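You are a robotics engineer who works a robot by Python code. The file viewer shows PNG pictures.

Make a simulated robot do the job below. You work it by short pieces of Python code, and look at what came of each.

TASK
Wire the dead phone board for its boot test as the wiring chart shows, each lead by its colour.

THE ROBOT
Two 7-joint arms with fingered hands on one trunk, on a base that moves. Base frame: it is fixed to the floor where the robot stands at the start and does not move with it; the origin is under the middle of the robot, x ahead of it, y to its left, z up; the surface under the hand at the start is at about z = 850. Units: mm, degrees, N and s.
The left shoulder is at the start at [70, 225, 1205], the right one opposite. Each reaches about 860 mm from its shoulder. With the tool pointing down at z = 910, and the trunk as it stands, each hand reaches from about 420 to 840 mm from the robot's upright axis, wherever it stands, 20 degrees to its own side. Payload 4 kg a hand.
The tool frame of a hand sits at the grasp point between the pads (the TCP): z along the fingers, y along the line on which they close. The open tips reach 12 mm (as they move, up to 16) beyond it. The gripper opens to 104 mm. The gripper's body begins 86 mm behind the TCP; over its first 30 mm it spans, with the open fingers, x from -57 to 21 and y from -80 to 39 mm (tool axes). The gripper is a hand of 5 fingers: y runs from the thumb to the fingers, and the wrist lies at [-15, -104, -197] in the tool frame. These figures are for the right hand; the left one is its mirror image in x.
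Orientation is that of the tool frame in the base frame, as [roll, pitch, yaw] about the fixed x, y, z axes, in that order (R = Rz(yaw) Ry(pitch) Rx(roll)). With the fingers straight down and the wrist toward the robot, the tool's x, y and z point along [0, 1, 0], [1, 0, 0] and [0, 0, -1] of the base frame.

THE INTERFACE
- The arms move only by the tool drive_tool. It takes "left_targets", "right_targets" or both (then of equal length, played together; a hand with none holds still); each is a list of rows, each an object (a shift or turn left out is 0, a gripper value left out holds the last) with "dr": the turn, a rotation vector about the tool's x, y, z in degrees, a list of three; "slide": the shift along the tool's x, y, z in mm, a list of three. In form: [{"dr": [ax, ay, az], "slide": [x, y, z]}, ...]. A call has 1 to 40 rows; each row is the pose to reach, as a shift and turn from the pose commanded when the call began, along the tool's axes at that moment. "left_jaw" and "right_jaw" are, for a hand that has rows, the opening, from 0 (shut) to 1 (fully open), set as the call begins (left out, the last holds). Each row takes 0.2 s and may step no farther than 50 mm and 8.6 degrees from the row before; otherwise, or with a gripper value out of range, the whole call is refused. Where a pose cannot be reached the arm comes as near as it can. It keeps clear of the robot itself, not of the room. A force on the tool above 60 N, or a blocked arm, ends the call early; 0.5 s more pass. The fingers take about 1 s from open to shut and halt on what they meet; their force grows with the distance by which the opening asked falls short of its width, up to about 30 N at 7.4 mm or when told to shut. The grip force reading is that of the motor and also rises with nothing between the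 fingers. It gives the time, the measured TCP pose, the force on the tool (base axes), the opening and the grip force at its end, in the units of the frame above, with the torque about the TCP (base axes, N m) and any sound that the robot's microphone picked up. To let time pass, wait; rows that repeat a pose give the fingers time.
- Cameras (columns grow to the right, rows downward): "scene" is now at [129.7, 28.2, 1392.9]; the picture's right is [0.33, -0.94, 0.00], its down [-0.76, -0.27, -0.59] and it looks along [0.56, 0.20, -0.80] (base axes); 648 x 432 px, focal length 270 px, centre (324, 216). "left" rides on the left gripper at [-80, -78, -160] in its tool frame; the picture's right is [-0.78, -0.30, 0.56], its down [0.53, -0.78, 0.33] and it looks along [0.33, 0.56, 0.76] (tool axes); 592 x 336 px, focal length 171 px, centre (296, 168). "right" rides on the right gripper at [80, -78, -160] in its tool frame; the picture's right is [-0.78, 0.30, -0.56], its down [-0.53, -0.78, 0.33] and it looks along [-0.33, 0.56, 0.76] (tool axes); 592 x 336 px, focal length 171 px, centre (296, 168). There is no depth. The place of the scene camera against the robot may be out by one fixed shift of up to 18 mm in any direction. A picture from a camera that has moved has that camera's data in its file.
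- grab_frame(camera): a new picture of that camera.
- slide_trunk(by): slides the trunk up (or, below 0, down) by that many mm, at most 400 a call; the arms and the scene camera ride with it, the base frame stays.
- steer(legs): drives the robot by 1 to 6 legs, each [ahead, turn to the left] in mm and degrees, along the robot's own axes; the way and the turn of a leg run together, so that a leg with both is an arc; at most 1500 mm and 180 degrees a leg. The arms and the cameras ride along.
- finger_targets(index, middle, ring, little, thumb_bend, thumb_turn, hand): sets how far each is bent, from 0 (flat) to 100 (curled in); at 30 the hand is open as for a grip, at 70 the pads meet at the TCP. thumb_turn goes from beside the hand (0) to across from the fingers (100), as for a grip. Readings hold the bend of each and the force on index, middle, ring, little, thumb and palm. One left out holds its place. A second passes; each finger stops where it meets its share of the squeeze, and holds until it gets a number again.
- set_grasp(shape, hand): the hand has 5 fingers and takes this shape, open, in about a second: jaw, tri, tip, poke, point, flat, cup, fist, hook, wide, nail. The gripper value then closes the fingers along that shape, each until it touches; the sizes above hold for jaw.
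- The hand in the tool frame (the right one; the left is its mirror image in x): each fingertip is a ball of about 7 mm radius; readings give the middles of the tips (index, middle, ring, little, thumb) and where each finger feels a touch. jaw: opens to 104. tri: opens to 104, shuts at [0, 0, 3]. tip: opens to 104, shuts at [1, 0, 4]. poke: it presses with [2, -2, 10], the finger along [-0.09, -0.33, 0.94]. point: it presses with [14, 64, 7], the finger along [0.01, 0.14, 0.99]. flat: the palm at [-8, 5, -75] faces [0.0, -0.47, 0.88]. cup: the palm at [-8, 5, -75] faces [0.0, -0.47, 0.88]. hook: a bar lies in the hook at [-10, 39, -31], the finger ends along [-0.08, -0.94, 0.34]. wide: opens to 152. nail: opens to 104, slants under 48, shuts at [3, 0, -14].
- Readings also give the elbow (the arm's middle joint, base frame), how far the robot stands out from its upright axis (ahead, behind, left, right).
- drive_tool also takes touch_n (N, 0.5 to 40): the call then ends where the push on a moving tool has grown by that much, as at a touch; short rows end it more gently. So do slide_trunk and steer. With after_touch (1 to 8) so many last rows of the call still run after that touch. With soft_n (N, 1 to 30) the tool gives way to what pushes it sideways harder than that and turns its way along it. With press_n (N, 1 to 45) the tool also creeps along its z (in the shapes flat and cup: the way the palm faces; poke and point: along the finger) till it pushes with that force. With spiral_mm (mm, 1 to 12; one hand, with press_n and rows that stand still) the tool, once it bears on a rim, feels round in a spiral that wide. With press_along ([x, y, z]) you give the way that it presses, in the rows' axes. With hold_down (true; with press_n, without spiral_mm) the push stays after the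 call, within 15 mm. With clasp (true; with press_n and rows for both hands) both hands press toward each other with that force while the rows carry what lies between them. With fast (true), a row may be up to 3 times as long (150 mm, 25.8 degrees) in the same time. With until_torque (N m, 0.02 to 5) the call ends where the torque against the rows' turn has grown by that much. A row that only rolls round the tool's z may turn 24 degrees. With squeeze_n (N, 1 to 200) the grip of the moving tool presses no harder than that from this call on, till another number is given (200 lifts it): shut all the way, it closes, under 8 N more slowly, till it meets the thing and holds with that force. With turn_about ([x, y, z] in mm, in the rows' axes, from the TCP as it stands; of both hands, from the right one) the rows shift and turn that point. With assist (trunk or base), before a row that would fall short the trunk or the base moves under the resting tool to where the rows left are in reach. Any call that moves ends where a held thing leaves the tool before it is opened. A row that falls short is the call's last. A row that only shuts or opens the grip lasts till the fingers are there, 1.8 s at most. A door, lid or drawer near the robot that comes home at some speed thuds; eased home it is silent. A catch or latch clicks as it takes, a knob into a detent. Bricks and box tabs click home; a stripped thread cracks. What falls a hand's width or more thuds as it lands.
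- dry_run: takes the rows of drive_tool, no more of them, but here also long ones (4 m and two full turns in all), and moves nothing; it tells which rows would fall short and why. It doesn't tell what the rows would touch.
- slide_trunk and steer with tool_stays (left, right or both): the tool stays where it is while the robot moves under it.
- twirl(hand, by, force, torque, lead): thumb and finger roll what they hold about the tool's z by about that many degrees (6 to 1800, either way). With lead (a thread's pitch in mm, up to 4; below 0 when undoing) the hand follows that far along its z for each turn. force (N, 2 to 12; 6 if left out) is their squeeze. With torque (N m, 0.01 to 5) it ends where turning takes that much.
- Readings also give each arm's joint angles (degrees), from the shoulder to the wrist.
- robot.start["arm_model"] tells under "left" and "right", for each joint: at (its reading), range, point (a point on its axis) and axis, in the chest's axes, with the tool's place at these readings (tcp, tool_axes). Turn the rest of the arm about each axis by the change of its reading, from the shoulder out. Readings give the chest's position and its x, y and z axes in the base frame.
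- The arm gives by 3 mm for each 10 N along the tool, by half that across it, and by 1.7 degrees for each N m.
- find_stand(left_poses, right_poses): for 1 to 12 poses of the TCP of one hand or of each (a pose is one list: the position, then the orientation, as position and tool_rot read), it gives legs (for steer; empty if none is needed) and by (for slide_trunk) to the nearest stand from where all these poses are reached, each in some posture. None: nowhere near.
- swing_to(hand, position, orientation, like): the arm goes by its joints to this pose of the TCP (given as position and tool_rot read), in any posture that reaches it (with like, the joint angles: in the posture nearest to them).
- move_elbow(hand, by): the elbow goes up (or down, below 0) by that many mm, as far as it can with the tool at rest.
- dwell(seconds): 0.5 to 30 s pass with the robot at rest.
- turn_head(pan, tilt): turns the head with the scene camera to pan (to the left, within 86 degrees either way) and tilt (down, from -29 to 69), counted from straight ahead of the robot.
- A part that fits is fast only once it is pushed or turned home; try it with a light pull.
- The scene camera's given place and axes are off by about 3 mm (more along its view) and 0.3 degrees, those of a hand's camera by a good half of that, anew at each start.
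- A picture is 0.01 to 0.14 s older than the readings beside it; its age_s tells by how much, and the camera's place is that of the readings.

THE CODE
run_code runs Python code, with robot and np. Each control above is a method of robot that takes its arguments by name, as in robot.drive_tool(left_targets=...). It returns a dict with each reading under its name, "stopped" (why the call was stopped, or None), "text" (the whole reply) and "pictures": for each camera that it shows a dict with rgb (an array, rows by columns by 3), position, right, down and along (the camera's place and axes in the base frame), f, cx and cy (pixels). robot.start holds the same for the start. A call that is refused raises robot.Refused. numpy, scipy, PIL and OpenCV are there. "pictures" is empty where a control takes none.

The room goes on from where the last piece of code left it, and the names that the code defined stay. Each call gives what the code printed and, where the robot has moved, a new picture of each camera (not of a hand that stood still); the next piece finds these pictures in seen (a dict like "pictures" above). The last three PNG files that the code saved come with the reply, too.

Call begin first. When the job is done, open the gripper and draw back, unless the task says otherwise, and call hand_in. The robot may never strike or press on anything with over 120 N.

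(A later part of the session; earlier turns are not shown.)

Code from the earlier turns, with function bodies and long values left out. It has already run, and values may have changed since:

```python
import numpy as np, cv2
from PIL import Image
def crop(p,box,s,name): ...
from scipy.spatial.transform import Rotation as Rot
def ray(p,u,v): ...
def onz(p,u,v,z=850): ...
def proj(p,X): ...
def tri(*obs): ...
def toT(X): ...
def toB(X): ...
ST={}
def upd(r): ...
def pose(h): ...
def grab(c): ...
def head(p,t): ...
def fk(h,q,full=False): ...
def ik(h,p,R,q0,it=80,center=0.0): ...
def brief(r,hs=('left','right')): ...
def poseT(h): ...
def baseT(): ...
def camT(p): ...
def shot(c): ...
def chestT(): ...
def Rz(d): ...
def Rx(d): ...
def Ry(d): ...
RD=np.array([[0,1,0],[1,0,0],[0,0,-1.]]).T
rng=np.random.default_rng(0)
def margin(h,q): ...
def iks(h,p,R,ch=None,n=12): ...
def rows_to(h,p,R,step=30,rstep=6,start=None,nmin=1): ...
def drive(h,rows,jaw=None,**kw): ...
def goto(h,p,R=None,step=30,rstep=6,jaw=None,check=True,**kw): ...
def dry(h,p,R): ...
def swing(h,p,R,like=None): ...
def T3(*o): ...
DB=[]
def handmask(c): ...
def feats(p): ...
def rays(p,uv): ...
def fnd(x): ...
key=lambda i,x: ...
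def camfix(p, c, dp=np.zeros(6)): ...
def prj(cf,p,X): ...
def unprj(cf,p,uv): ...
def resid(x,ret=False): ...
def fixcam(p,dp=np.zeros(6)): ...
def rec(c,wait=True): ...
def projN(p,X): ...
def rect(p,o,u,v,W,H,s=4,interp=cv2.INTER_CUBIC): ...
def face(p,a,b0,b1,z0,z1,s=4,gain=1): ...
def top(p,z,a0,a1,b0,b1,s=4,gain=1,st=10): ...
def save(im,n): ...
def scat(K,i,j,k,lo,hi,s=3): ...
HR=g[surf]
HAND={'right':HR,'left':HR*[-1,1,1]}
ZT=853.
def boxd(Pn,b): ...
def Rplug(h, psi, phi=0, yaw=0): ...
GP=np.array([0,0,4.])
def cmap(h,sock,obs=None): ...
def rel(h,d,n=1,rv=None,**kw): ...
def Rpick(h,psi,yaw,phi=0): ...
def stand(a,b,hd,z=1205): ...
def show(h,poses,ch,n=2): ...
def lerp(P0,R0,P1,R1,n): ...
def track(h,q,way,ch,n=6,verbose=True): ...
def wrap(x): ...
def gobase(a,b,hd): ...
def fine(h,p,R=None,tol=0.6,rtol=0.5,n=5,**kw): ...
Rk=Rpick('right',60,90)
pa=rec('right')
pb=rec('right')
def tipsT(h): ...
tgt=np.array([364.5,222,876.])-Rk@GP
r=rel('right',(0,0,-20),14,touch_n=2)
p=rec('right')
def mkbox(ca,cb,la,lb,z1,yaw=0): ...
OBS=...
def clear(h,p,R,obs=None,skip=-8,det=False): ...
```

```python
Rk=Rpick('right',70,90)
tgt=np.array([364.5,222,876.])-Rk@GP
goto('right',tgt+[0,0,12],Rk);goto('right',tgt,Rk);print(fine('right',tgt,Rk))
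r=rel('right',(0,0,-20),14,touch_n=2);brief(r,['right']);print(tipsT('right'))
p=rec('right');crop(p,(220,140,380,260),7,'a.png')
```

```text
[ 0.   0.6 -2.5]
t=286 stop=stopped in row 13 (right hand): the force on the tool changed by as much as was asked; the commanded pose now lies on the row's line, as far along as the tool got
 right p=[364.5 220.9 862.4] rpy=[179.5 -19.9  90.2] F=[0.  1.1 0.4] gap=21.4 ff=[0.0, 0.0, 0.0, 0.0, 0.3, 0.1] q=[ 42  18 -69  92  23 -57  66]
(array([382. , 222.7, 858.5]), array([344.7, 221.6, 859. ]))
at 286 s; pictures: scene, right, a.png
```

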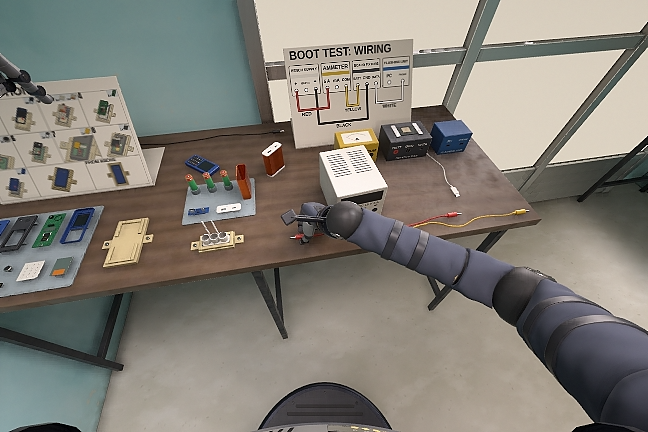

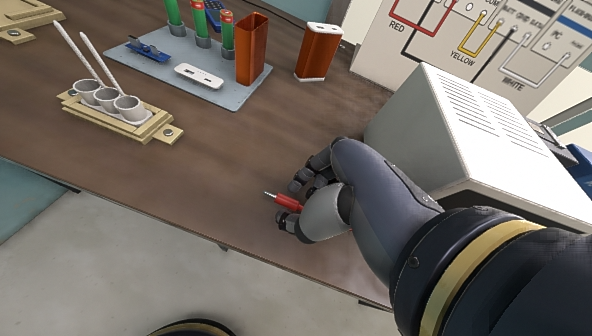

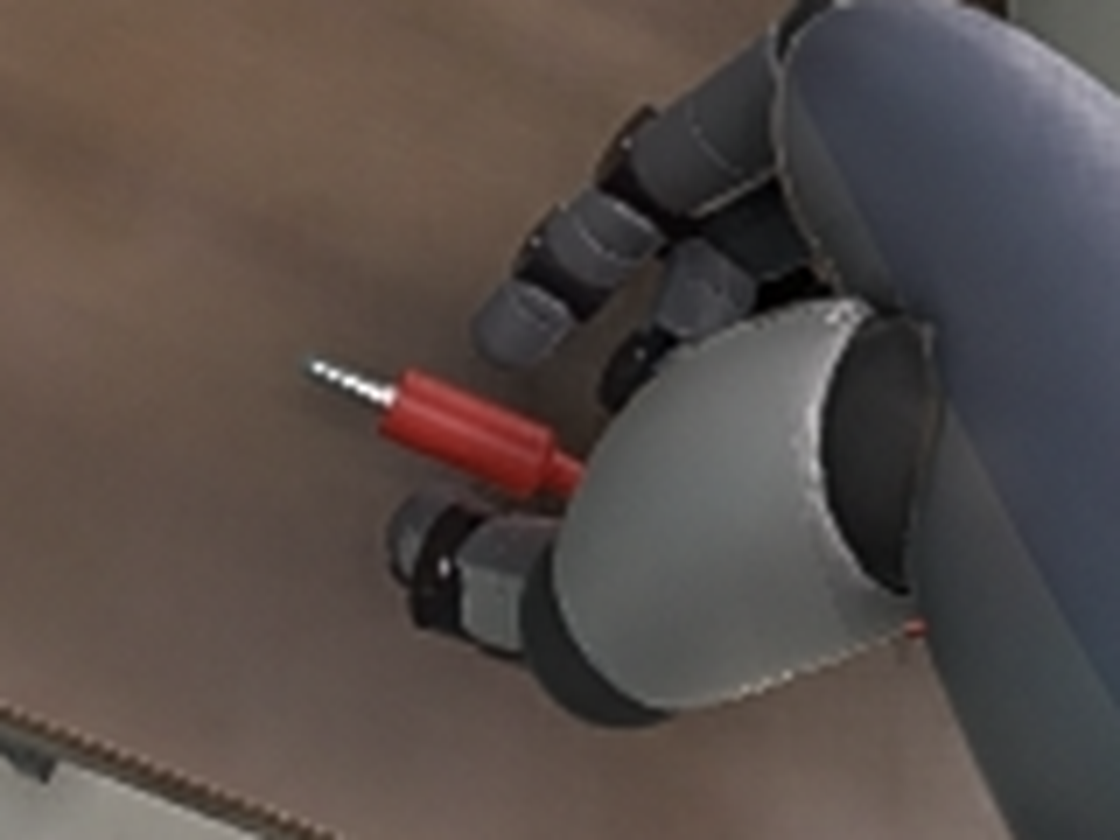

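```python
ZT=851.5
r=drive('right',[{}]*4,jaw=0.0,squeeze_n=15);brief(r,['right']);print(r['right_fingertips'],r['right_grip_force']);print(r['text'][-900:])
p1=rec('right')
r=rel('right',(0,0,30),5);brief(r,['right']);print(r['right_fingertips'])
p2=rec('right')
def cr(p,box,s): return np.array(Image.fromarray(p['rgb']).crop(box).resize((int((box[2]-box[0])*s),int((box[3]-box[1])*s)),Image.BICUBIC))
save(np.hstack([cr(p,(245,160,335,240),9) for p in(p1,p2)]),'a.png')
```

```text
t=288 stop=None
 right p=[366.1 220.5 864.3] rpy=[179.5 -20.   90.1] F=[0.1 0.3 2.8] gap=3.5 ff=[13.0, 0.0, 0.1, 0.0, 12.2, 0.0] q=[ 42  18 -69  92  23 -57  66]
[[0.6, 6.9, 4.2], [-8.9, -2.7, -54.0], [-24.6, -7.8, -63.0], [-36.1, -7.4, -68.3], [0.7, -11.8, 3.0]] 15.5
ght_wrist_force: [0.0, 0.3, 2.8]
right_mean force: [0.1, 0.11, 1.11]
right_moment: [0.02, 0.05, 0.0]
right_finger_gap: 3.5
right_grip_force: 15.5
right_shape: tip
right_bend: [69.0, 98.0, 100.0, 100.0, 67.0, 100.0]
right_finger forces: [13.0, 0.0, 0.1, 0.0, 12.2, 0.0]
right_fingertips: [[0.6, 6.9, 4.2], [-8.9, -2.7, -54.0], [-24.6, -7.8, -63.0], [-36.1, -7.4, -68.3], [0.7, -11.8, 3.0]]
right_touch: [[0.1, 3.2, 5.6], -, -, -, [-0.6, -7.5, 4.6]]
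right_joint angles: [42.3, 18.5, -68.9, 92.4, 22.8, -57.2, 66.3]
right_elbow: [97.7, -73.9, 1040.8]
right joints allow a turn about the tool's z of: [90.0, -40.0]
trunk travel left (down, up): [-767.0, 173.0]
robot x, y, heading: [-247.1, 175.6, 11.9]
stands out: [578.0, 270.0, 621.0, 384.0]
chest position: [-249.6, 175.4, 1271.5]
chest axes: [[0.9792, 0.2029, 0.0001], [-0.2029, 0.9792, -0.0002], [-0.0001, 0.0002, 1.0]]
head pan, tilt: [-0.1, 52.0]
t=290 stop=stopped in row 4 (right hand): the held thing left the tool; the commanded pose is now the measured one
 right p=[366.7 219.4 874. ] rpy=[179.6 -20.   90.1] F=[-0.4 -0.6  0.9] gap=0.2 ff=[0.0, 0.0, 0.0, 0.0, 0.0, 0.1] q=[ 43  19 -68  94  24 -59  66]
[[2.7, 2.5, 5.1], [-9.2, -2.8, -47.7], [-25.2, -7.1, -56.2], [-36.2, -8.2, -62.5], [0.1, -6.6, 3.0]]
at 290 s; pictures: scene, right, a.png
```

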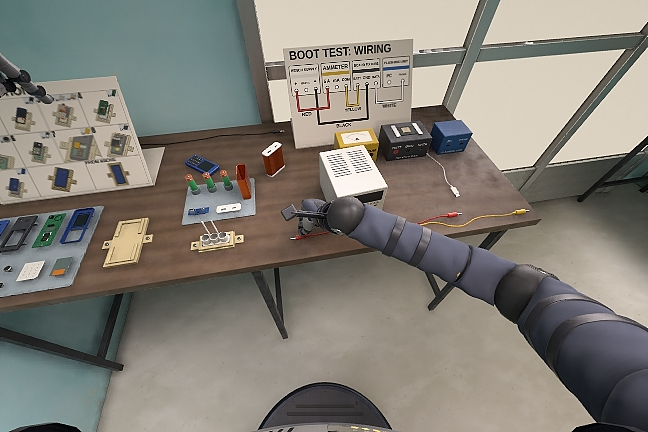

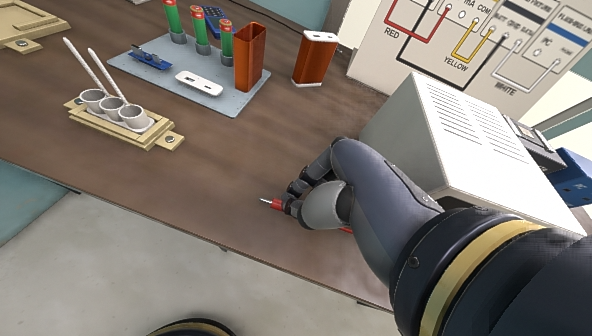

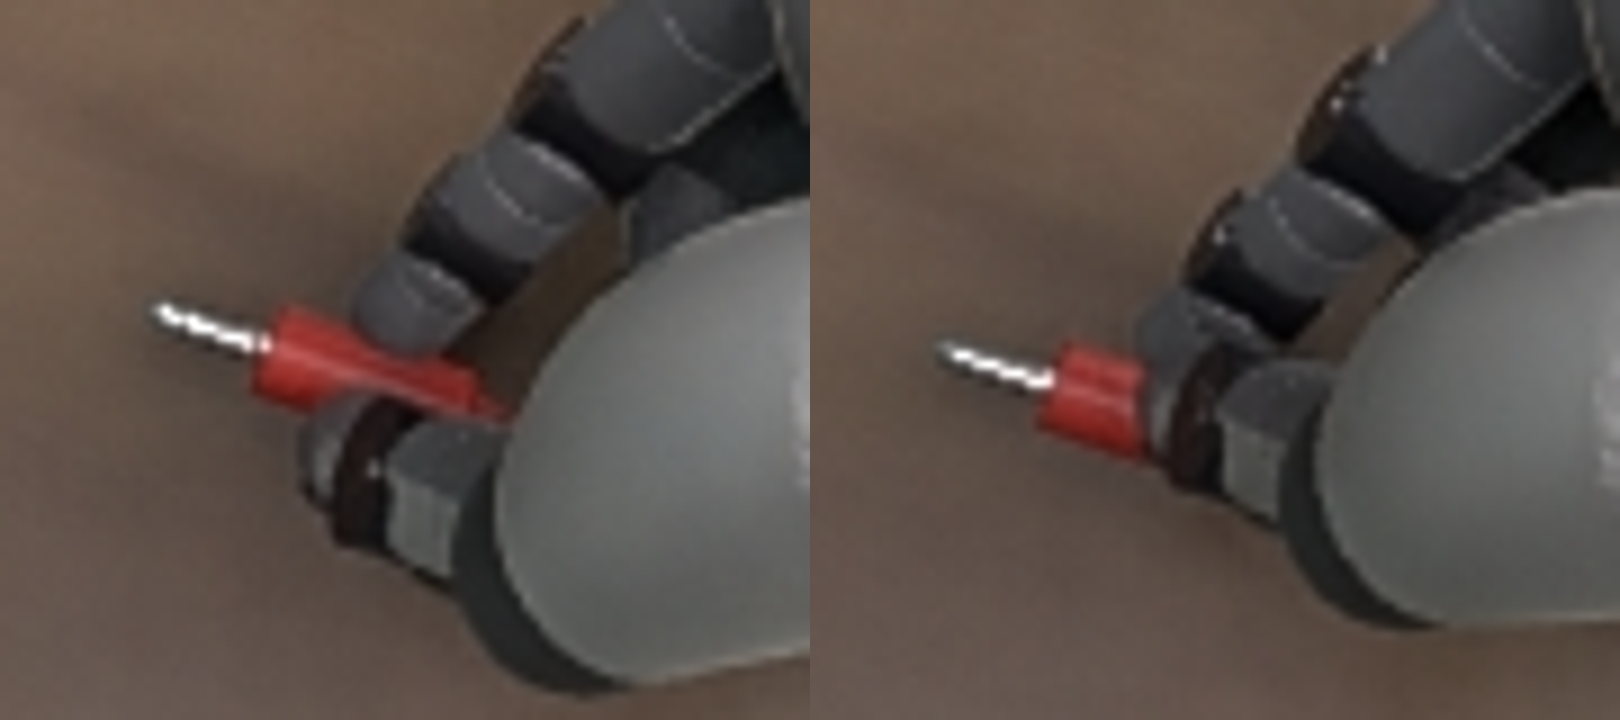

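```python
goto('right',(355,235,930),Rpick('right',85,90),jaw=0.2)
r=upd(robot.set_grasp(shape='nail',hand='right'))
r=drive('right',[{}]*5,jaw=0.22);print(r['right_fingertips'],r['right_finger_gap'])
goto('right',(360,200,900),Rpick('right',90,90))
p=rec('right');brief(ST,['right'])
save(top(p,857.3,330,400,280,130,6),'a.png');crop(p,(220,140,380,260),7,'b.png')
```

```text
[[2.1, 19.0, -13.0], [-7.7, -2.9, -47.1], [-24.4, -6.7, -54.6], [-36.0, -8.0, -61.0], [1.8, -19.4, -14.8]] 22.7
goto right stop None err [-1.5 -3.6 -0.6] 0.2
t=296 stop=None
 right p=[358.6 196.7 899.5] rpy=[180.   -0.1  90. ] F=[ 0.1 -0.8  0.6] gap=22.7 ff=[0.0, 0.1, 0.0, 0.1, 0.0, 0.1] q=[ 50  15 -74  96  19 -80  64]
at 296 s; pictures: scene, right, a.png, b.png
```

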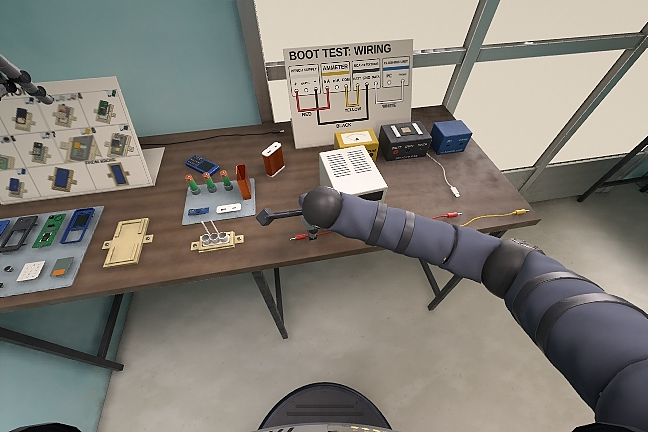

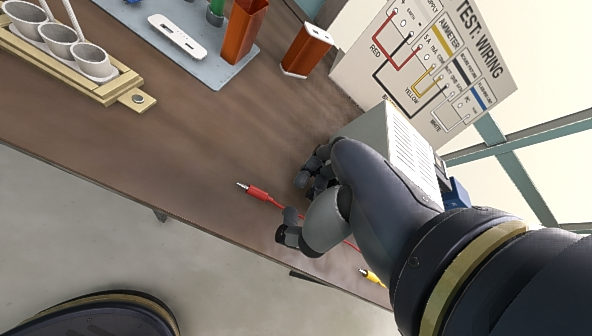

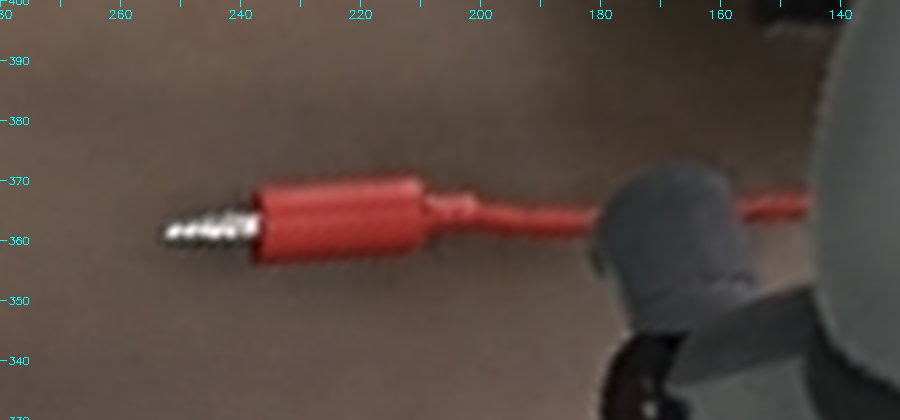

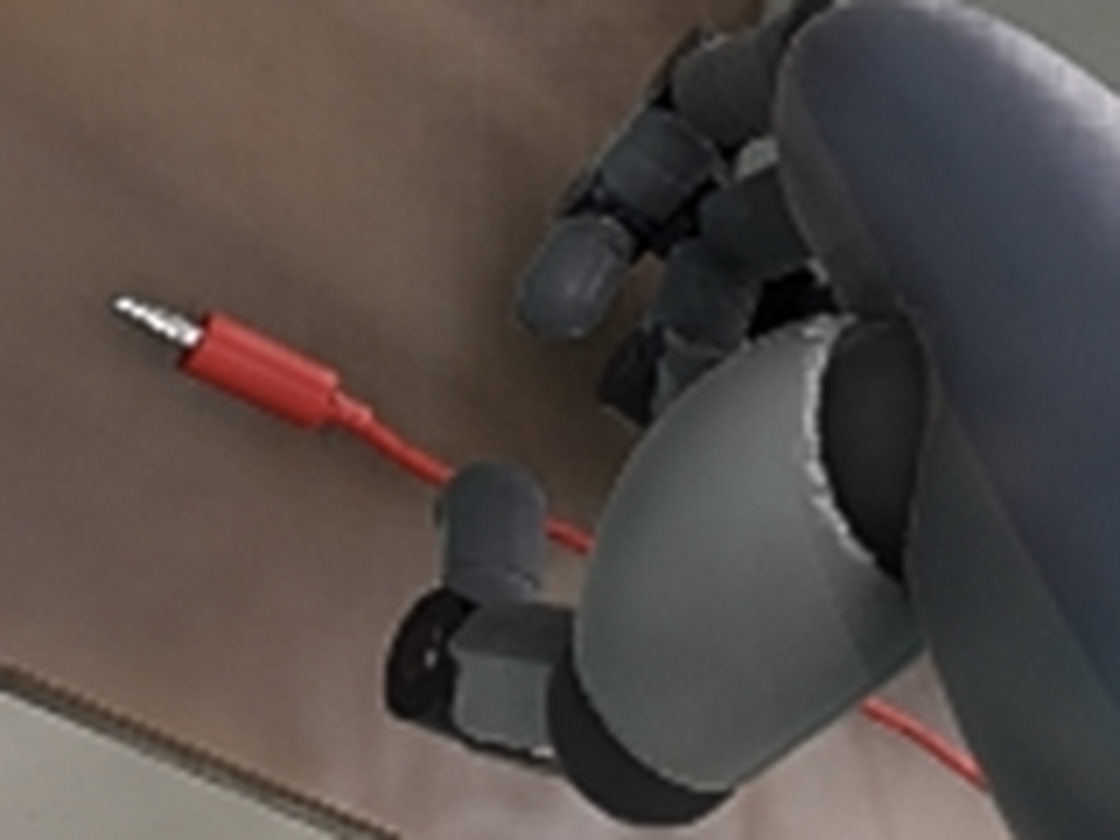

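```python
GN=np.array([2.3,0,-14.])
Rk=Rpick('right',82,93.5)
tgt=np.array([363.6,222.7,872.])-Rk@GN
print(clear('right',tgt-[0,0,14],Rk,det=True,skip=-20))
goto('right',tgt+[0,0,12],Rk);goto('right',tgt,Rk);print(fine('right',tgt,Rk,n=2))
r=rel('right',(0,0,-20),14,touch_n=2);brief(r,['right']);print(tipsT('right'),r.get('right_touch'))
p1=rec('right')
r=drive('right',[{}]*4,press_n=3,press_along=(poseT('right')[1].T@[0,0,-1]).tolist());brief(r,['right']);print(tipsT('right'),r.get('right_touch'))
r=drive('right',[{}]*5,jaw=0,squeeze_n=5,press_n=3,press_along=(poseT('right')[1].T@[0,0,-1]).tolist());brief(r,['right']);print(r['right_fingertips'],tipsT('right'),r.get('right_touch'))
p2=rec('right')
save(np.hstack([cr(p,(245,160,335,250),9) for p in(p1,p2)]),'a.png')
```

```text
{'sup': 24.3, 'amm': 240.9, 'fix': 340.1, 'fla': 488.1, 'tab': 9.1}
[1.3 0.9 1.4]
t=302 stop=stopped in row 13 (right hand): the force on the tool changed by as much as was asked; the commanded pose now lies on the row's line, as far along as the tool got
 right p=[363.8 223.7 843.3] rpy=[180.   -7.9  93.8] F=[-0.5 -0.2  0.6] gap=22.8 ff=[0.2, 0.1, 0.1, 0.0, 0.3, 0.1] q=[ 45  14 -74  88  19 -64  62]
(array([382.7, 225.3, 856.5]), array([344.5, 222.2, 858.2])) [None, None, None, None, [-1.7, -22.2, -7.0]]
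t=304 stop=None
 right p=[364.2 223.8 842.9] rpy=[179.9  -7.9  93.8] F=[-0.8 -0.2  3. ] gap=23.3 ff=[1.3, 0.0, 0.0, 0.0, 1.2, 0.0] q=[ 45  14 -74  88  19 -64  62]
(array([383.7, 226.1, 856.9]), array([344.2, 222.3, 857.2])) [[2.0, 19.1, -7.7], None, None, None, [-2.5, -22.6, -8.9]]
t=305 stop=None
 right p=[364.8 223.2 841.7] rpy=[179.9  -7.9  93.8] F=[0.2 1.  2.1] gap=7.4 ff=[6.3, 0.0, 0.0, 0.1, 4.9, 0.0] q=[ 45  14 -74  88  19 -64  62]
[[4.4, 9.3, -13.8], [-8.6, -2.5, -50.9], [-24.8, -7.2, -59.7], [-35.7, -7.8, -65.0], [3.1, -13.1, -15.3]] (array([373.9, 226.3, 856. ]), array([351.6, 223.3, 857.3])) [[2.8, 6.6, -11.6], None, None, None, [1.9, -6.0, -14.1]]
at 306 s; pictures: scene, right, a.png
```

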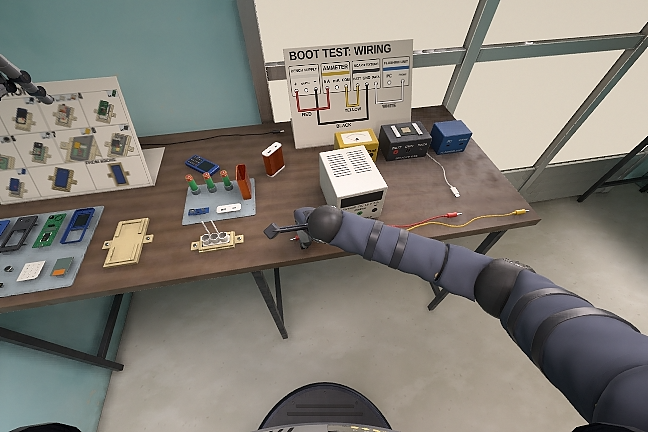

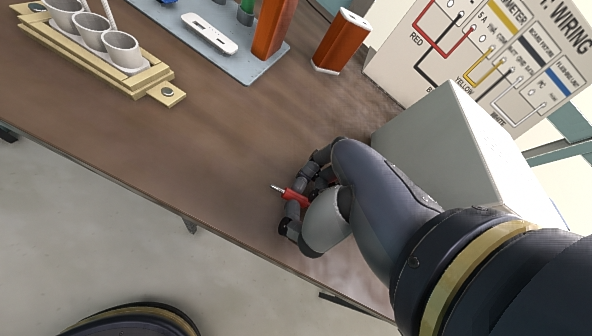

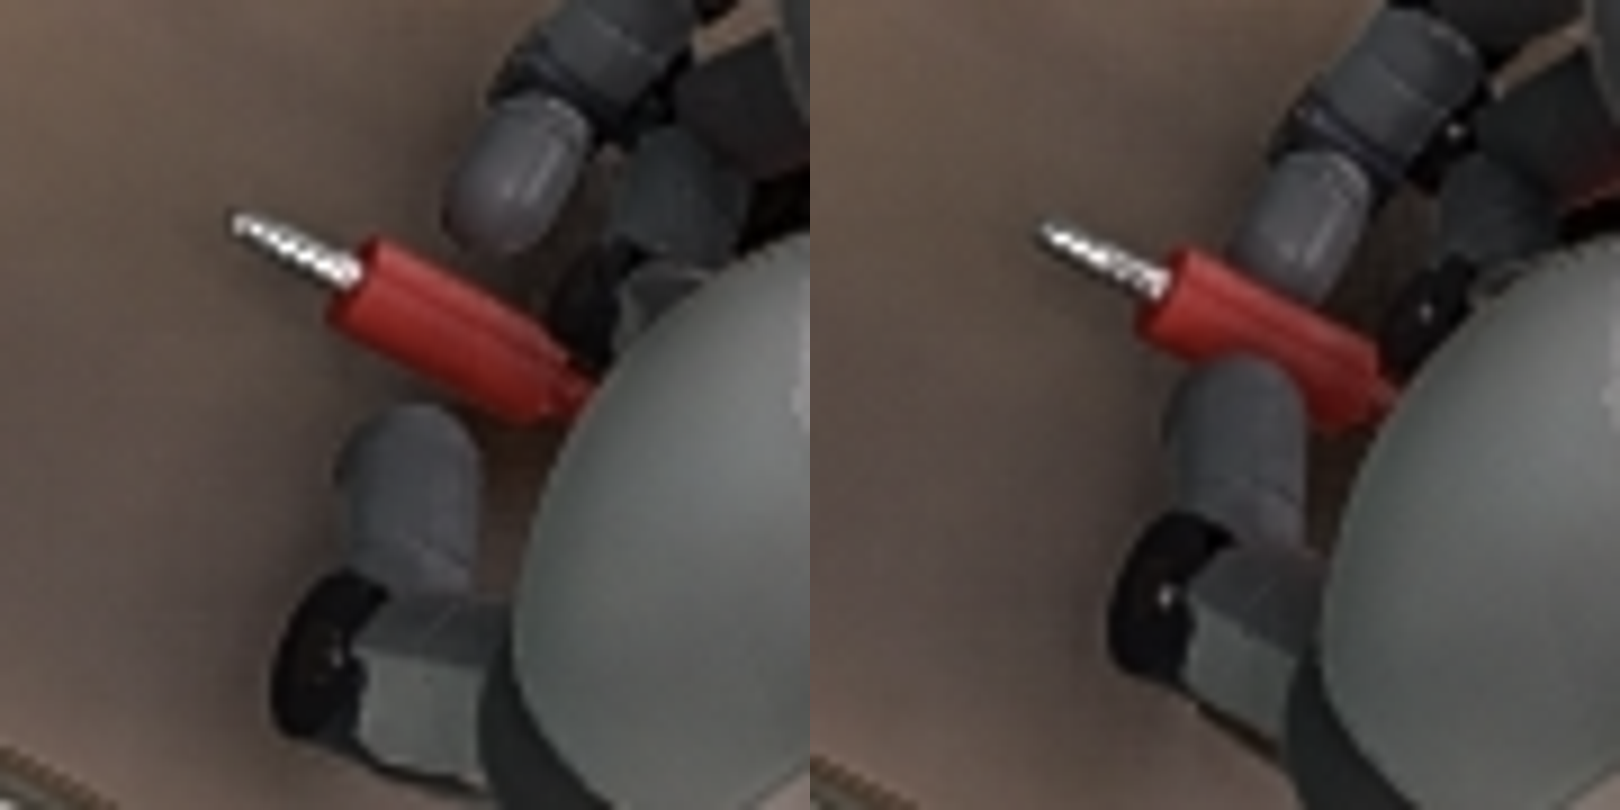

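```python
ZT=850.3
def gs(h):
    print('  tips',ST[h+'_fingertips'][0],ST[h+'_fingertips'][4],'touch',[t for t in (ST.get(h+'_touch') or []) if t],'ff',ST[h+'_finger forces'],'gap',ST[h+'_finger_gap'])
r=rel('right',(0,0,32),4);brief(r,['right']);gs('right')
p1=rec('right')
r=upd(robot.dwell(seconds=3));gs('right')
p2=rec('right')
save(np.hstack([cr(p,(245,160,335,250),9) for p in(p1,p2)]),'a.png')
```

```text
t=307 stop=None
 right p=[364.8 223.2 872.5] rpy=[180.   -7.9  93.8] F=[-0.  -0.6 -0.4] gap=6.3 ff=[4.1, 0.0, 0.1, 0.0, 4.0, 0.1] q=[ 46  14 -72  92  21 -68  61]
  tips [2.5, 8.5, -13.3] [3.7, -13.3, -15.4] touch [[2.9, 3.1, -13.3], [2.7, -7.5, -13.9]] ff [4.1, 0.0, 0.1, 0.0, 4.0, 0.1] gap 6.3
  tips [2.5, 8.5, -13.3] [3.7, -13.3, -15.4] touch [[2.9, 3.8, -12.6], [3.1, -6.9, -13.5]] ff [4.2, 0.1, 0.0, 0.1, 4.1, 0.0] gap 6.3
at 311 s; pictures: scene, right, a.png
```

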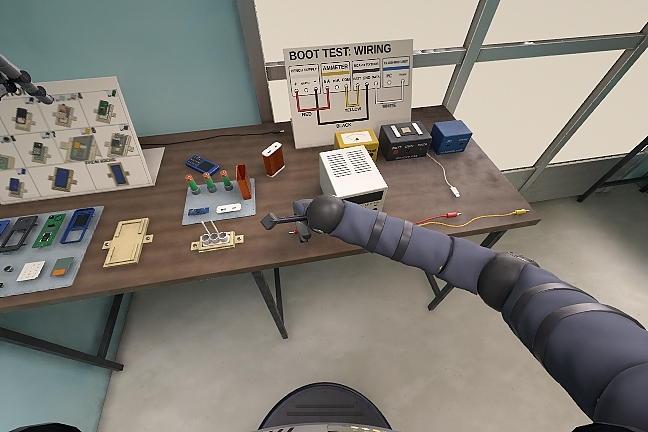

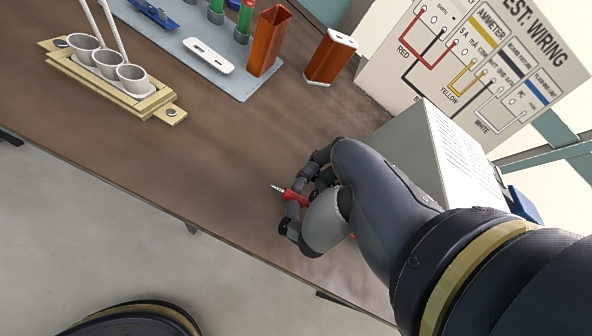

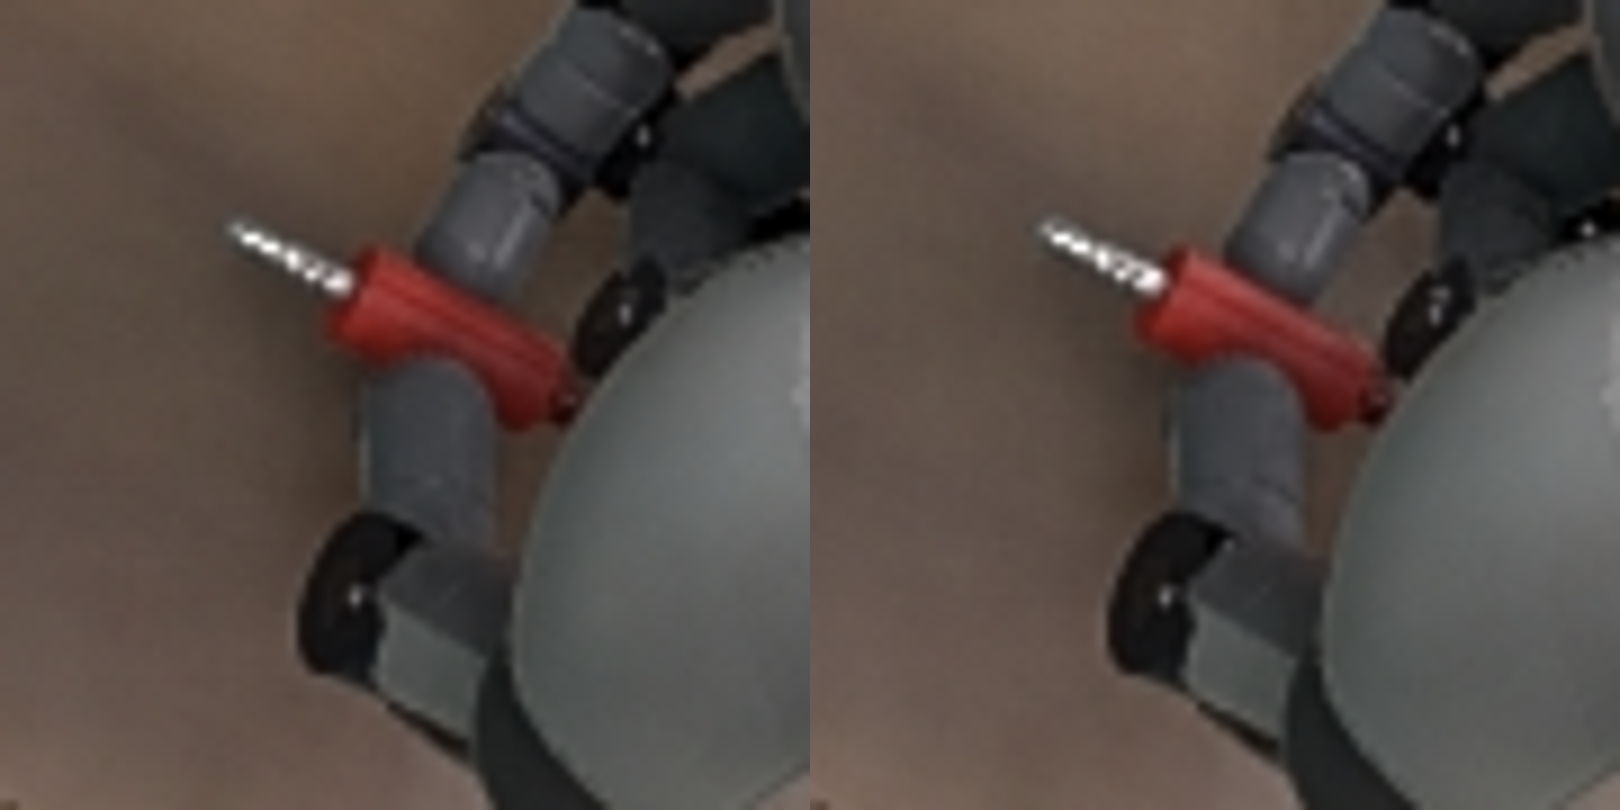

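```python
r=rel('right',(0,0,-24),4)
ps_=[]
for sq in(9,13,17):
    r=drive('right',[{}]*5,jaw=0,squeeze_n=sq);print(sq,r['stopped'],r['right_grip_force']);gs('right')
    upd(robot.dwell(seconds=1.5));gs('right');ps_.append(rec('right'))
    if r['stopped']:break
save(np.hstack([cr(p,(255,170,325,230),8) for p in ps_]),'a.png')
```

```text
9 None 8.9
  tips [3.7, 7.9, -13.8] [1.4, -12.8, -15.1] touch [[3.4, 4.4, -12.5], [1.6, -8.6, -13.9]] ff [7.5, 0.0, 0.0, 0.0, 7.5, 0.1] gap 6.1
  tips [3.7, 7.9, -13.8] [1.4, -12.8, -15.1] touch [[1.9, 4.1, -12.7], [2.0, -7.2, -13.8]] ff [7.5, 0.0, 0.1, 0.1, 7.4, 0.1] gap 6.1
13 None 12.9
  tips [5.0, 9.1, -13.5] [2.6, -11.6, -14.5] touch [[4.0, 4.6, -13.3], [3.9, -7.8, -13.9]] ff [11.6, 0.0, 0.0, 0.0, 11.3, 0.0] gap 4.9
  tips [5.0, 9.1, -13.5] [2.6, -11.6, -14.5] touch [[4.7, 4.2, -13.0], [2.7, -6.1, -14.3]] ff [11.6, 0.1, 0.0, 0.0, 11.3, 0.0] gap 4.9
17 None 16.6
  tips [4.5, 7.5, -13.8] [4.1, -11.9, -14.2] touch [[3.5, 4.1, -13.4], [3.2, -7.2, -14.2]] ff [16.1, 0.0, 0.0, 0.0, 16.0, 0.0] gap 5.0
  tips [4.5, 7.5, -13.8] [4.1, -11.9, -14.2] touch [[3.9, 4.3, -12.8], [3.2, -7.8, -13.4]] ff [16.2, 0.0, 0.0, 0.0, 15.9, 0.1] gap 5.0
at 322 s; pictures: scene, right, a.png
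```

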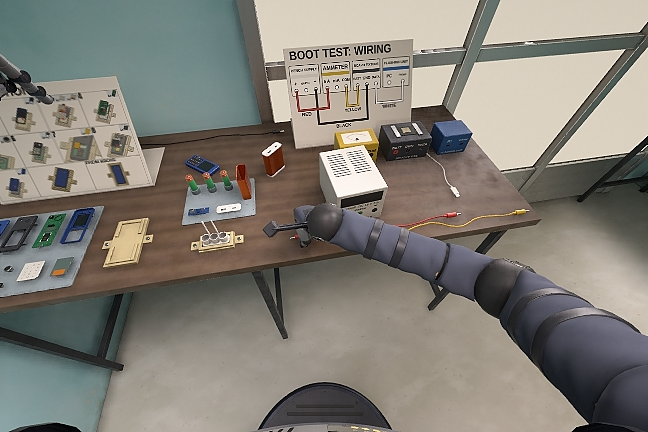

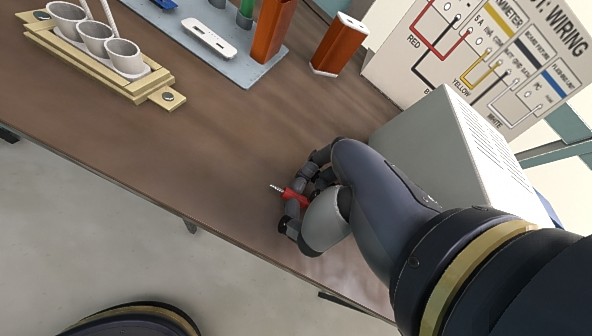

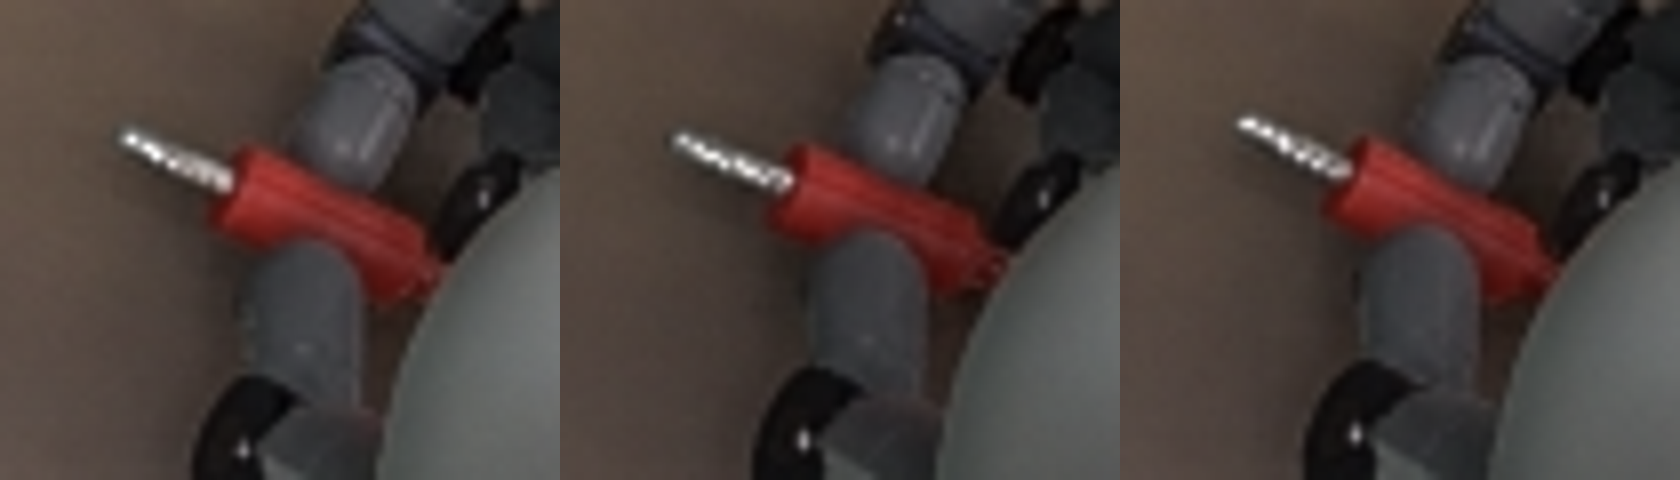

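```python
def sph(c,r):
    u=rng.normal(size=(120,3));return np.array(c)+r*u/np.linalg.norm(u,axis=1,keepdims=True)
HN=np.vstack([HR[HR[:,2]<-20],sph((2,-34,-19),10),sph((2,-40,-40),11),sph((3,-22,-16),6),sph((3,20,-16),6),sph((3,30,-22),8)])
HO=np.vstack([HR]+[sph((0,s*y,z),10) for s in(1,-1) for y,z in[(60,2),(58,-20),(55,-45)]])
MODELS={'tip':HR,'nail':HN,'open':HO}
def setmodel(h,m): HAND[h]=MODELS[m]*([1,1,1] if h=='right' else [-1,1,1])
setmodel('right','nail');setmodel('left','tip')
OBS.update(pbank=mkbox(640,292,60,80,960,0),tray=mkbox(545,450,170,200,935,0),holder=mkbox(385,440,70,160,925,0),chart=mkbox(810,-22,170,430,870),card=mkbox(720,830,200,440,1120))
def chartd(Pn):
    m=(Pn[:,1]>-245)&(Pn[:,1]<200)&(Pn[:,2]<1110)
    return ((728+0.554*(Pn[m,2]-850)-Pn[m,0])*0.875).min() if m.any() else 999
def clear(h,p,R,obs=None,skip=-8,det=False):
    Hh=HAND[h];Hh=Hh[Hh[:,2]<skip];Pn=Hh@R.T+p
    d={k:boxd((Pn-o['c'])@Rz(o['yaw']),o['b']).min()-2.5 for k,o in (obs or OBS).items()}
    m=(Pn[:,0]>290)&(Pn[:,1]>-447);d['tab']=Pn[m,2].min()-ZT-2.5 if m.any() else 99
    d['face']=chartd(Pn)-2.5;d['wall']=895-Pn[:,0].max()
    return {k:round(float(v),1) for k,v in d.items() if v<25} if det else min(d.values())
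def pathclear(h,way,start=None,n=8):
    P_,R_=start or poseT(h)
    for nm,p,R in way:
        L=lerp(P_,R_,p,R,n);c=[clear(h,a,b) for a,b in L];i=int(np.argmin(c));print('  clear',nm,clear(h,*L[i],det=True));P_,R_=p,R
CAMT={}
for h in('left','right'):
    p=[d for d in DB if d['cam']==h][-1];t,R=p['tools'][h];CAMT[h]=(R.T@(p['position']-t),R.T@np.array([p['right'],p['down'],p['along']]).T)
print(CAMT)
way=[('up',np.array([345,215,885.]),Rplug('right',82,10,80)),('mid',np.array([325,165,890.]),Rplug('right',82,30,40)),('pre',np.array([315,110,885.]),Rplug('right',82,45,3)),('in',np.array([363,110,885.]),Rplug('right',82,45,3))]
track('right',np.array(ST['right_joint angles']),way,chestT());pathclear('right',way)
def dryway(h,way):
    p0,R0=poseT(h);rows=[dict(slide=(R0.T@(p-p0)).tolist(),dr=np.degrees(Rot.from_matrix(R0.T@R).as_rotvec()).tolist()) for _,p,R in way]
    print(robot.dry_run(**{h+'_targets':rows})['text'].split('right fingertips')[0].split('left fingertips')[0])
dryway('right',way)
```

```text
{'left': (array([ -79.5,  -75.5, -159.1]), array([[-0.8,  0.5,  0.3],
       [-0.3, -0.8,  0.6],
       [ 0.6,  0.3,  0.8]])), 'right': (array([  78.6,  -77.9, -161.9]), array([[-0.8, -0.5, -0.3],
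       [ 0.3, -0.8,  0.6],
       [-0.6,  0.3,  0.8]]))}
   up [ 48  12 -69  92  26 -83  71] m 32 e 0.0 elb [  95.  -69. 1058.]
   mid [ 54  18 -71  91  47 -91 109] m 24 e 0.0 elb [ 104. -110. 1091.]
   pre [ 43  29 -59  98  53 -88 136] m 25 e 0.0 elb [  43. -159. 1065.]
   in [ 48  24 -58  86  53 -87 131] m 27 e 0.0 elb [  72. -135. 1073.]
  clear up {'sup': 24.1, 'tab': 10.9}
  clear mid {'sup': 2.3}
  clear pre {'sup': 14.2}
  clear in {'sup': 1.7, 'tab': 19.0}
every row is in reach
at 322 s; pictures: scene
```

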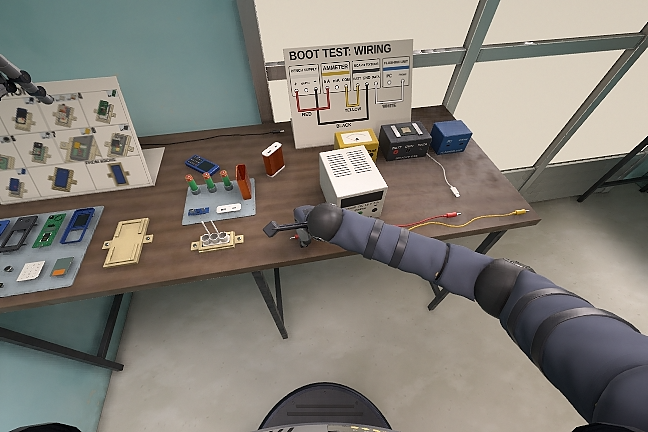

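```python
GN=np.array([4,-1.8,-13.6])
def at(X,R,G=None): return np.array(X,float)-R@(GN if G is None else G)
R1=Rplug('right',82,10,75);R2=Rplug('right',82,35,3)
way=[('up',at((350,222,895),R1),R1),('turn',at((335,200,895),R2),R2),('pre',at((325,110,893),R2),R2),('in',at((367,110,892),R2),R2)]
pathclear('right',way);dryway('right',way)
for nm,p,R in way[:3]:
    r=goto('right',p,R,step=12,rstep=4)
    if r['stopped']:break
brief(r,['right']);gs('right')
```

```text
clear up {'sup': 24.5, 'tab': 10.4}
  clear turn {'tab': 22.9}
  clear pre {'tab': 20.9}
  clear in {'sup': -0.2, 'tab': 19.9}
every row is in reach

t=330 stop=None
 right p=[323.2 115.8 880.1] rpy=[-144.8   -6.7   -1.9] F=[-0.  -0.1 -0.8] gap=5.0 ff=[16.4, 0.0, 0.0, 0.2, 15.8, 0.0] q=[ 42  22 -58  96  41 -98 137]
  tips [4.5, 7.5, -13.8] [2.8, -12.3, -15.1] touch [[4.6, 3.6, -13.0], [3.0, -6.6, -14.1]] ff [16.4, 0.0, 0.0, 0.2, 15.8, 0.0] gap 5.0
at 330 s; pictures: scene, right
```

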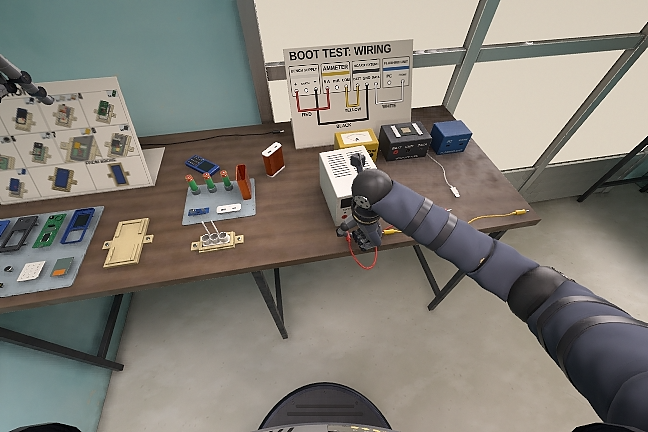

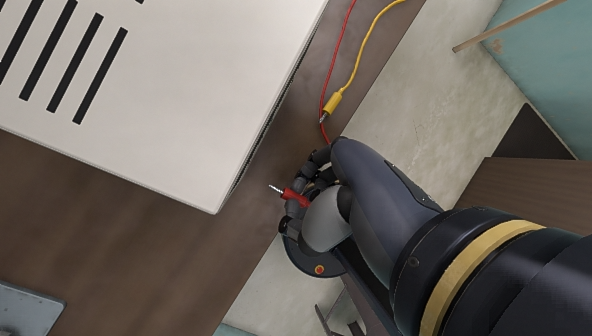

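```python
from scipy.spatial import cKDTree
def armpts(h,q,ch):
    pts=fk(h,q,True)[2]@ch[1].T+ch[0]
    return np.vstack([np.linspace(pts[1],pts[3],8),np.linspace(pts[3],pts[5],8)])
def body_pts(h,p=None,R=None,q=None):
    if p is None:p,R=poseT(h);q=ST[h+'_joint angles']
    return HAND[h][::6]@R.T+p,armpts(h,q,chestT())
def plan_obs(h,X,dirn,dist=160,spread=15,N=4000,mincl=25,top=4,other=True,uvbox=None):
    o='right' if h=='left' else 'left';oh,oa=body_pts(o);T=cKDTree(oh);Ta=cKDTree(oa)
    cp,cR=CAMT[h];X=np.array(X,float);dirn=np.array(dirn,float)/np.linalg.norm(dirn);out=[];Hs=HAND[h];HAND[h]=Hs[::8]
    q0=np.array(ST[h+'_joint angles']);ch=chestT();R0=poseT(h)[1]
    for i in range(N):
        d=Rot.from_rotvec(rng.normal(size=3)*np.radians(spread)/1.5).apply(dirn);D=dist*rng.uniform(0.85,1.25)
        u=rng.uniform(50,210)*(1 if h=='left' else -1);v=rng.uniform(-110,110)
        r_=np.array([u,v,171.]);r_/=np.linalg.norm(r_)
        A=Rot.from_rotvec(-d*rng.uniform(0,2*np.pi)).as_matrix()@Rot.align_vectors([-d],[r_])[0].as_matrix()
        R=A@cR.T;p=X+d*D-R@cp
        c=clear(h,p,R,skip=99)
        if c<mincl:continue
        Pn=HAND[h]@R.T+p;c2=min(T.query(Pn)[0].min(),Ta.query(Pn)[0].min()-55)
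        if c2<mincl:continue
        out.append((D/dist+np.degrees(np.arccos(min(1,d@dirn)))/50+np.degrees(Rot.from_matrix(R0.T@R).magnitude())/200,p,R,c,c2,D,d))
    HAND[h]=Hs;out.sort(key=lambda x:x[0]);res=[]
    for s,p,R,c,c2,D,d in out[:60]:
        q,e=ik(h,ch[1].T@(p-ch[0]),ch[1].T@R,q0,center=5)
        if e>1 or margin(h,q)<8:continue
        ap=armpts(h,q,ch)
        if min(T.query(ap)[0].min()-55,Ta.query(ap)[0].min()-110)<20 or ((ap[:,0]>240)&(ap[:,2]<ZT+110)).any():continue
        if (((ap[6:]-ch[0])@ch[1])[:,0]<190).__and__(abs(((ap[6:]-ch[0])@ch[1])[:,1])<230).any():continue
        res.append((p,R));print(np.round(p),np.round(Rot.from_matrix(R).as_euler('xyz',degrees=True)),'cl',round(c),round(c2),'D',round(D),np.round(d*100),np.round(q),np.round(ap[7]))
        if len(res)>=top:break
    return res
drive('left',[{}]*4,jaw=0.1)
OB=plan_obs('left',(362,110,892),(-0.45,0.85,0.15))
```

```text
at 335 s; pictures: scene, left
```

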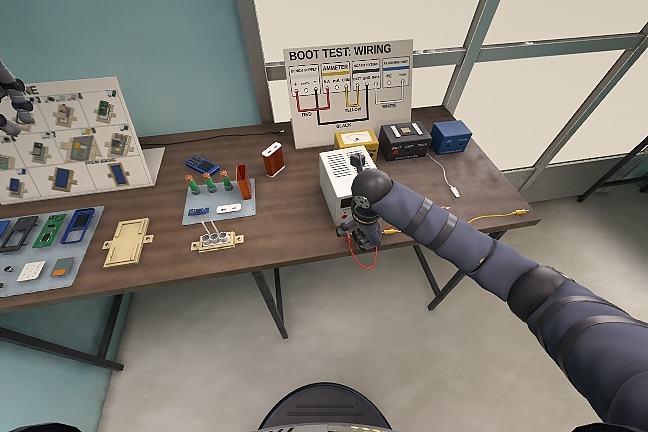

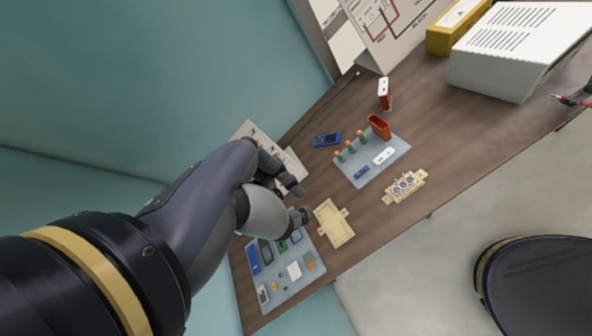

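```python
TABLE=[298,900,-440,1300,ZT-30,ZT]
def armclear(ap):
    d=[boxd(ap,TABLE).min()]+[boxd((ap-o['c'])@Rz(o['yaw']),o['b']).min() for o in OBS.values()]+[chartd(ap)]
    return min(d)-50
def plan_obs(h,X,dirn,dist=160,spread=15,N=5000,mincl=25,top=4):
    o='right' if h=='left' else 'left';oh,oa=body_pts(o);T=cKDTree(oh);Ta=cKDTree(oa)
    cp,cR=CAMT[h];X=np.array(X,float);dirn=np.array(dirn,float)/np.linalg.norm(dirn);out=[];Hs=HAND[h];HAND[h]=Hs[::12]
    q0=np.array(ST[h+'_joint angles']);ch=chestT();R0=poseT(h)[1]
    for i in range(N):
        d=Rot.from_rotvec(rng.normal(size=3)*np.radians(spread)/1.5).apply(dirn);D=dist*rng.uniform(0.85,1.25)
        u=rng.uniform(50,220)*(1 if h=='left' else -1);v=rng.uniform(-110,110)
        r_=np.array([u,v,171.]);r_/=np.linalg.norm(r_)
        A=Rot.from_rotvec(-d*rng.uniform(0,2*np.pi)).as_matrix()@Rot.align_vectors([-d],[r_])[0].as_matrix()
        R=A@cR.T;p=X+d*D-R@cp
        c=clear(h,p,R,skip=99)
        if c<mincl:continue
        Pn=HAND[h]@R.T+p;c2=min(T.query(Pn)[0].min(),Ta.query(Pn)[0].min()-55)
        if c2<mincl:continue
        out.append((D/dist+np.degrees(np.arccos(min(1,d@dirn)))/50+np.degrees(Rot.from_matrix(R0.T@R).magnitude())/200,p,R,c,c2,D,d))
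    HAND[h]=Hs;out.sort(key=lambda x:x[0]);res=[];why=[0,0,0,0]
    for s,p,R,c,c2,D,d in out[:150]:
        q,e=ik(h,ch[1].T@(p-ch[0]),ch[1].T@R,q0,center=5)
        if e>1 or margin(h,q)<8:why[0]+=1;continue
        ap=armpts(h,q,ch)
        if min(T.query(ap)[0].min()-55,Ta.query(ap)[0].min()-110)<20:why[1]+=1;continue
        if armclear(ap)<20:why[2]+=1;continue
        L=(ap[6:]-ch[0])@ch[1]
        if ((L[:,0]<190)&(abs(L[:,1])<200)).any():why[3]+=1;continue
        res.append((p,R));print(np.round(p),np.round(Rot.from_matrix(R).as_euler('xyz',degrees=True)),'cl',round(c),round(c2),round(armclear(ap)),'D',round(D),np.round(d*100),np.round(q),np.round(ap[7]))
        if len(res)>=top:break
    print(len(out),why);return res
OB=plan_obs('left',(362,110,892),(-0.45,0.85,0.3),170)
```

```text
968 [150, 0, 0, 0]
at 335 s; pictures: none, as the robot has not moved
```

```python
def campose(h,C,R): return np.array(C,float)-R@CAMT[h][0]
def viewpx(h,p,R,X):
    q=(np.array(X,float)-(p+R@CAMT[h][0]))@(R@CAMT[h][1]);return np.array([296,168])+170.6*q[:2]/q[2]
for C,R in[((280,255,940),Rz(-45)@Ry(-65)@RD),((280,255,960),Rz(-30)@Ry(-55)@RD),((280,245,980),Rz(-20)@Ry(-45)@RD),((260,235,940),Rz(-20)@Ry(-70)@RD)]:
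    p=campose('left',C,R);print(p,viewpx('left',p,R,(362,110,892)),clear('left',p,R,skip=99,det=True))
    show('left',[('o',p,R)],chestT(),3)
```

```text
[460.7 186.7 941.2] [459.1 185.7] {'holder': -2.9}
   o [ 24  26 -49  80  41  22  -6] 49 elb [ 100.  569. 1001.] wr [314. 355. 930.]
   o [ 18  20 -36  80  10  19  17] 43 elb [ 72. 544. 979.] wr [314. 355. 930.]
   o [ 14  14 -27  80 -19  19  39] 37 elb [ 52. 518. 965.] wr [314. 355. 930.]
[470.1 237.  930.6] [529.2 146.6] {'holder': 12.6}
   o [ 11  19 -30  91 -70  -9  93] 42 elb [ 40. 550. 968.] wr [286. 361. 958.]
   o [  8  13 -21  91 -18  -2  32] 36 elb [ 18. 518. 955.] wr [286. 361. 958.]
   o [  7  11 -19  91  23  -3 -11] 34 elb [ 13. 510. 953.] wr [286. 361. 958.]
[463.1 263.  920.9] [570.2 128.4] {}
   o [ 12  22 -34  99 -36 -29  62] 45 elb [ 43. 564. 974.] wr [268. 350. 987.]
   o [  4   6 -16  99 -13 -20  20] 29 elb [ -8. 488. 947.] wr [268. 350. 987.]
   o [ 30  37 -63  99 137  43 -88] 27 elb [ 120.  618. 1039.] wr [268. 350. 987.]
[451.9 249.7 956.6] [585.1 174.6] {'holder': 24.2}
   o [ 23  31 -60  91 -90 -50 123] 49 elb [  92.  595. 1008.] wr [249. 339. 926.]
   o [  7  17 -32  91  64  29 -49] 40 elb [ 13. 538. 958.] wr [249. 339. 926.]
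   o [  2   7 -20  91  39  20 -32] 30 elb [-19. 495. 946.] wr [249. 339. 926.]
at 335 s; pictures: none, as the robot has not moved
```

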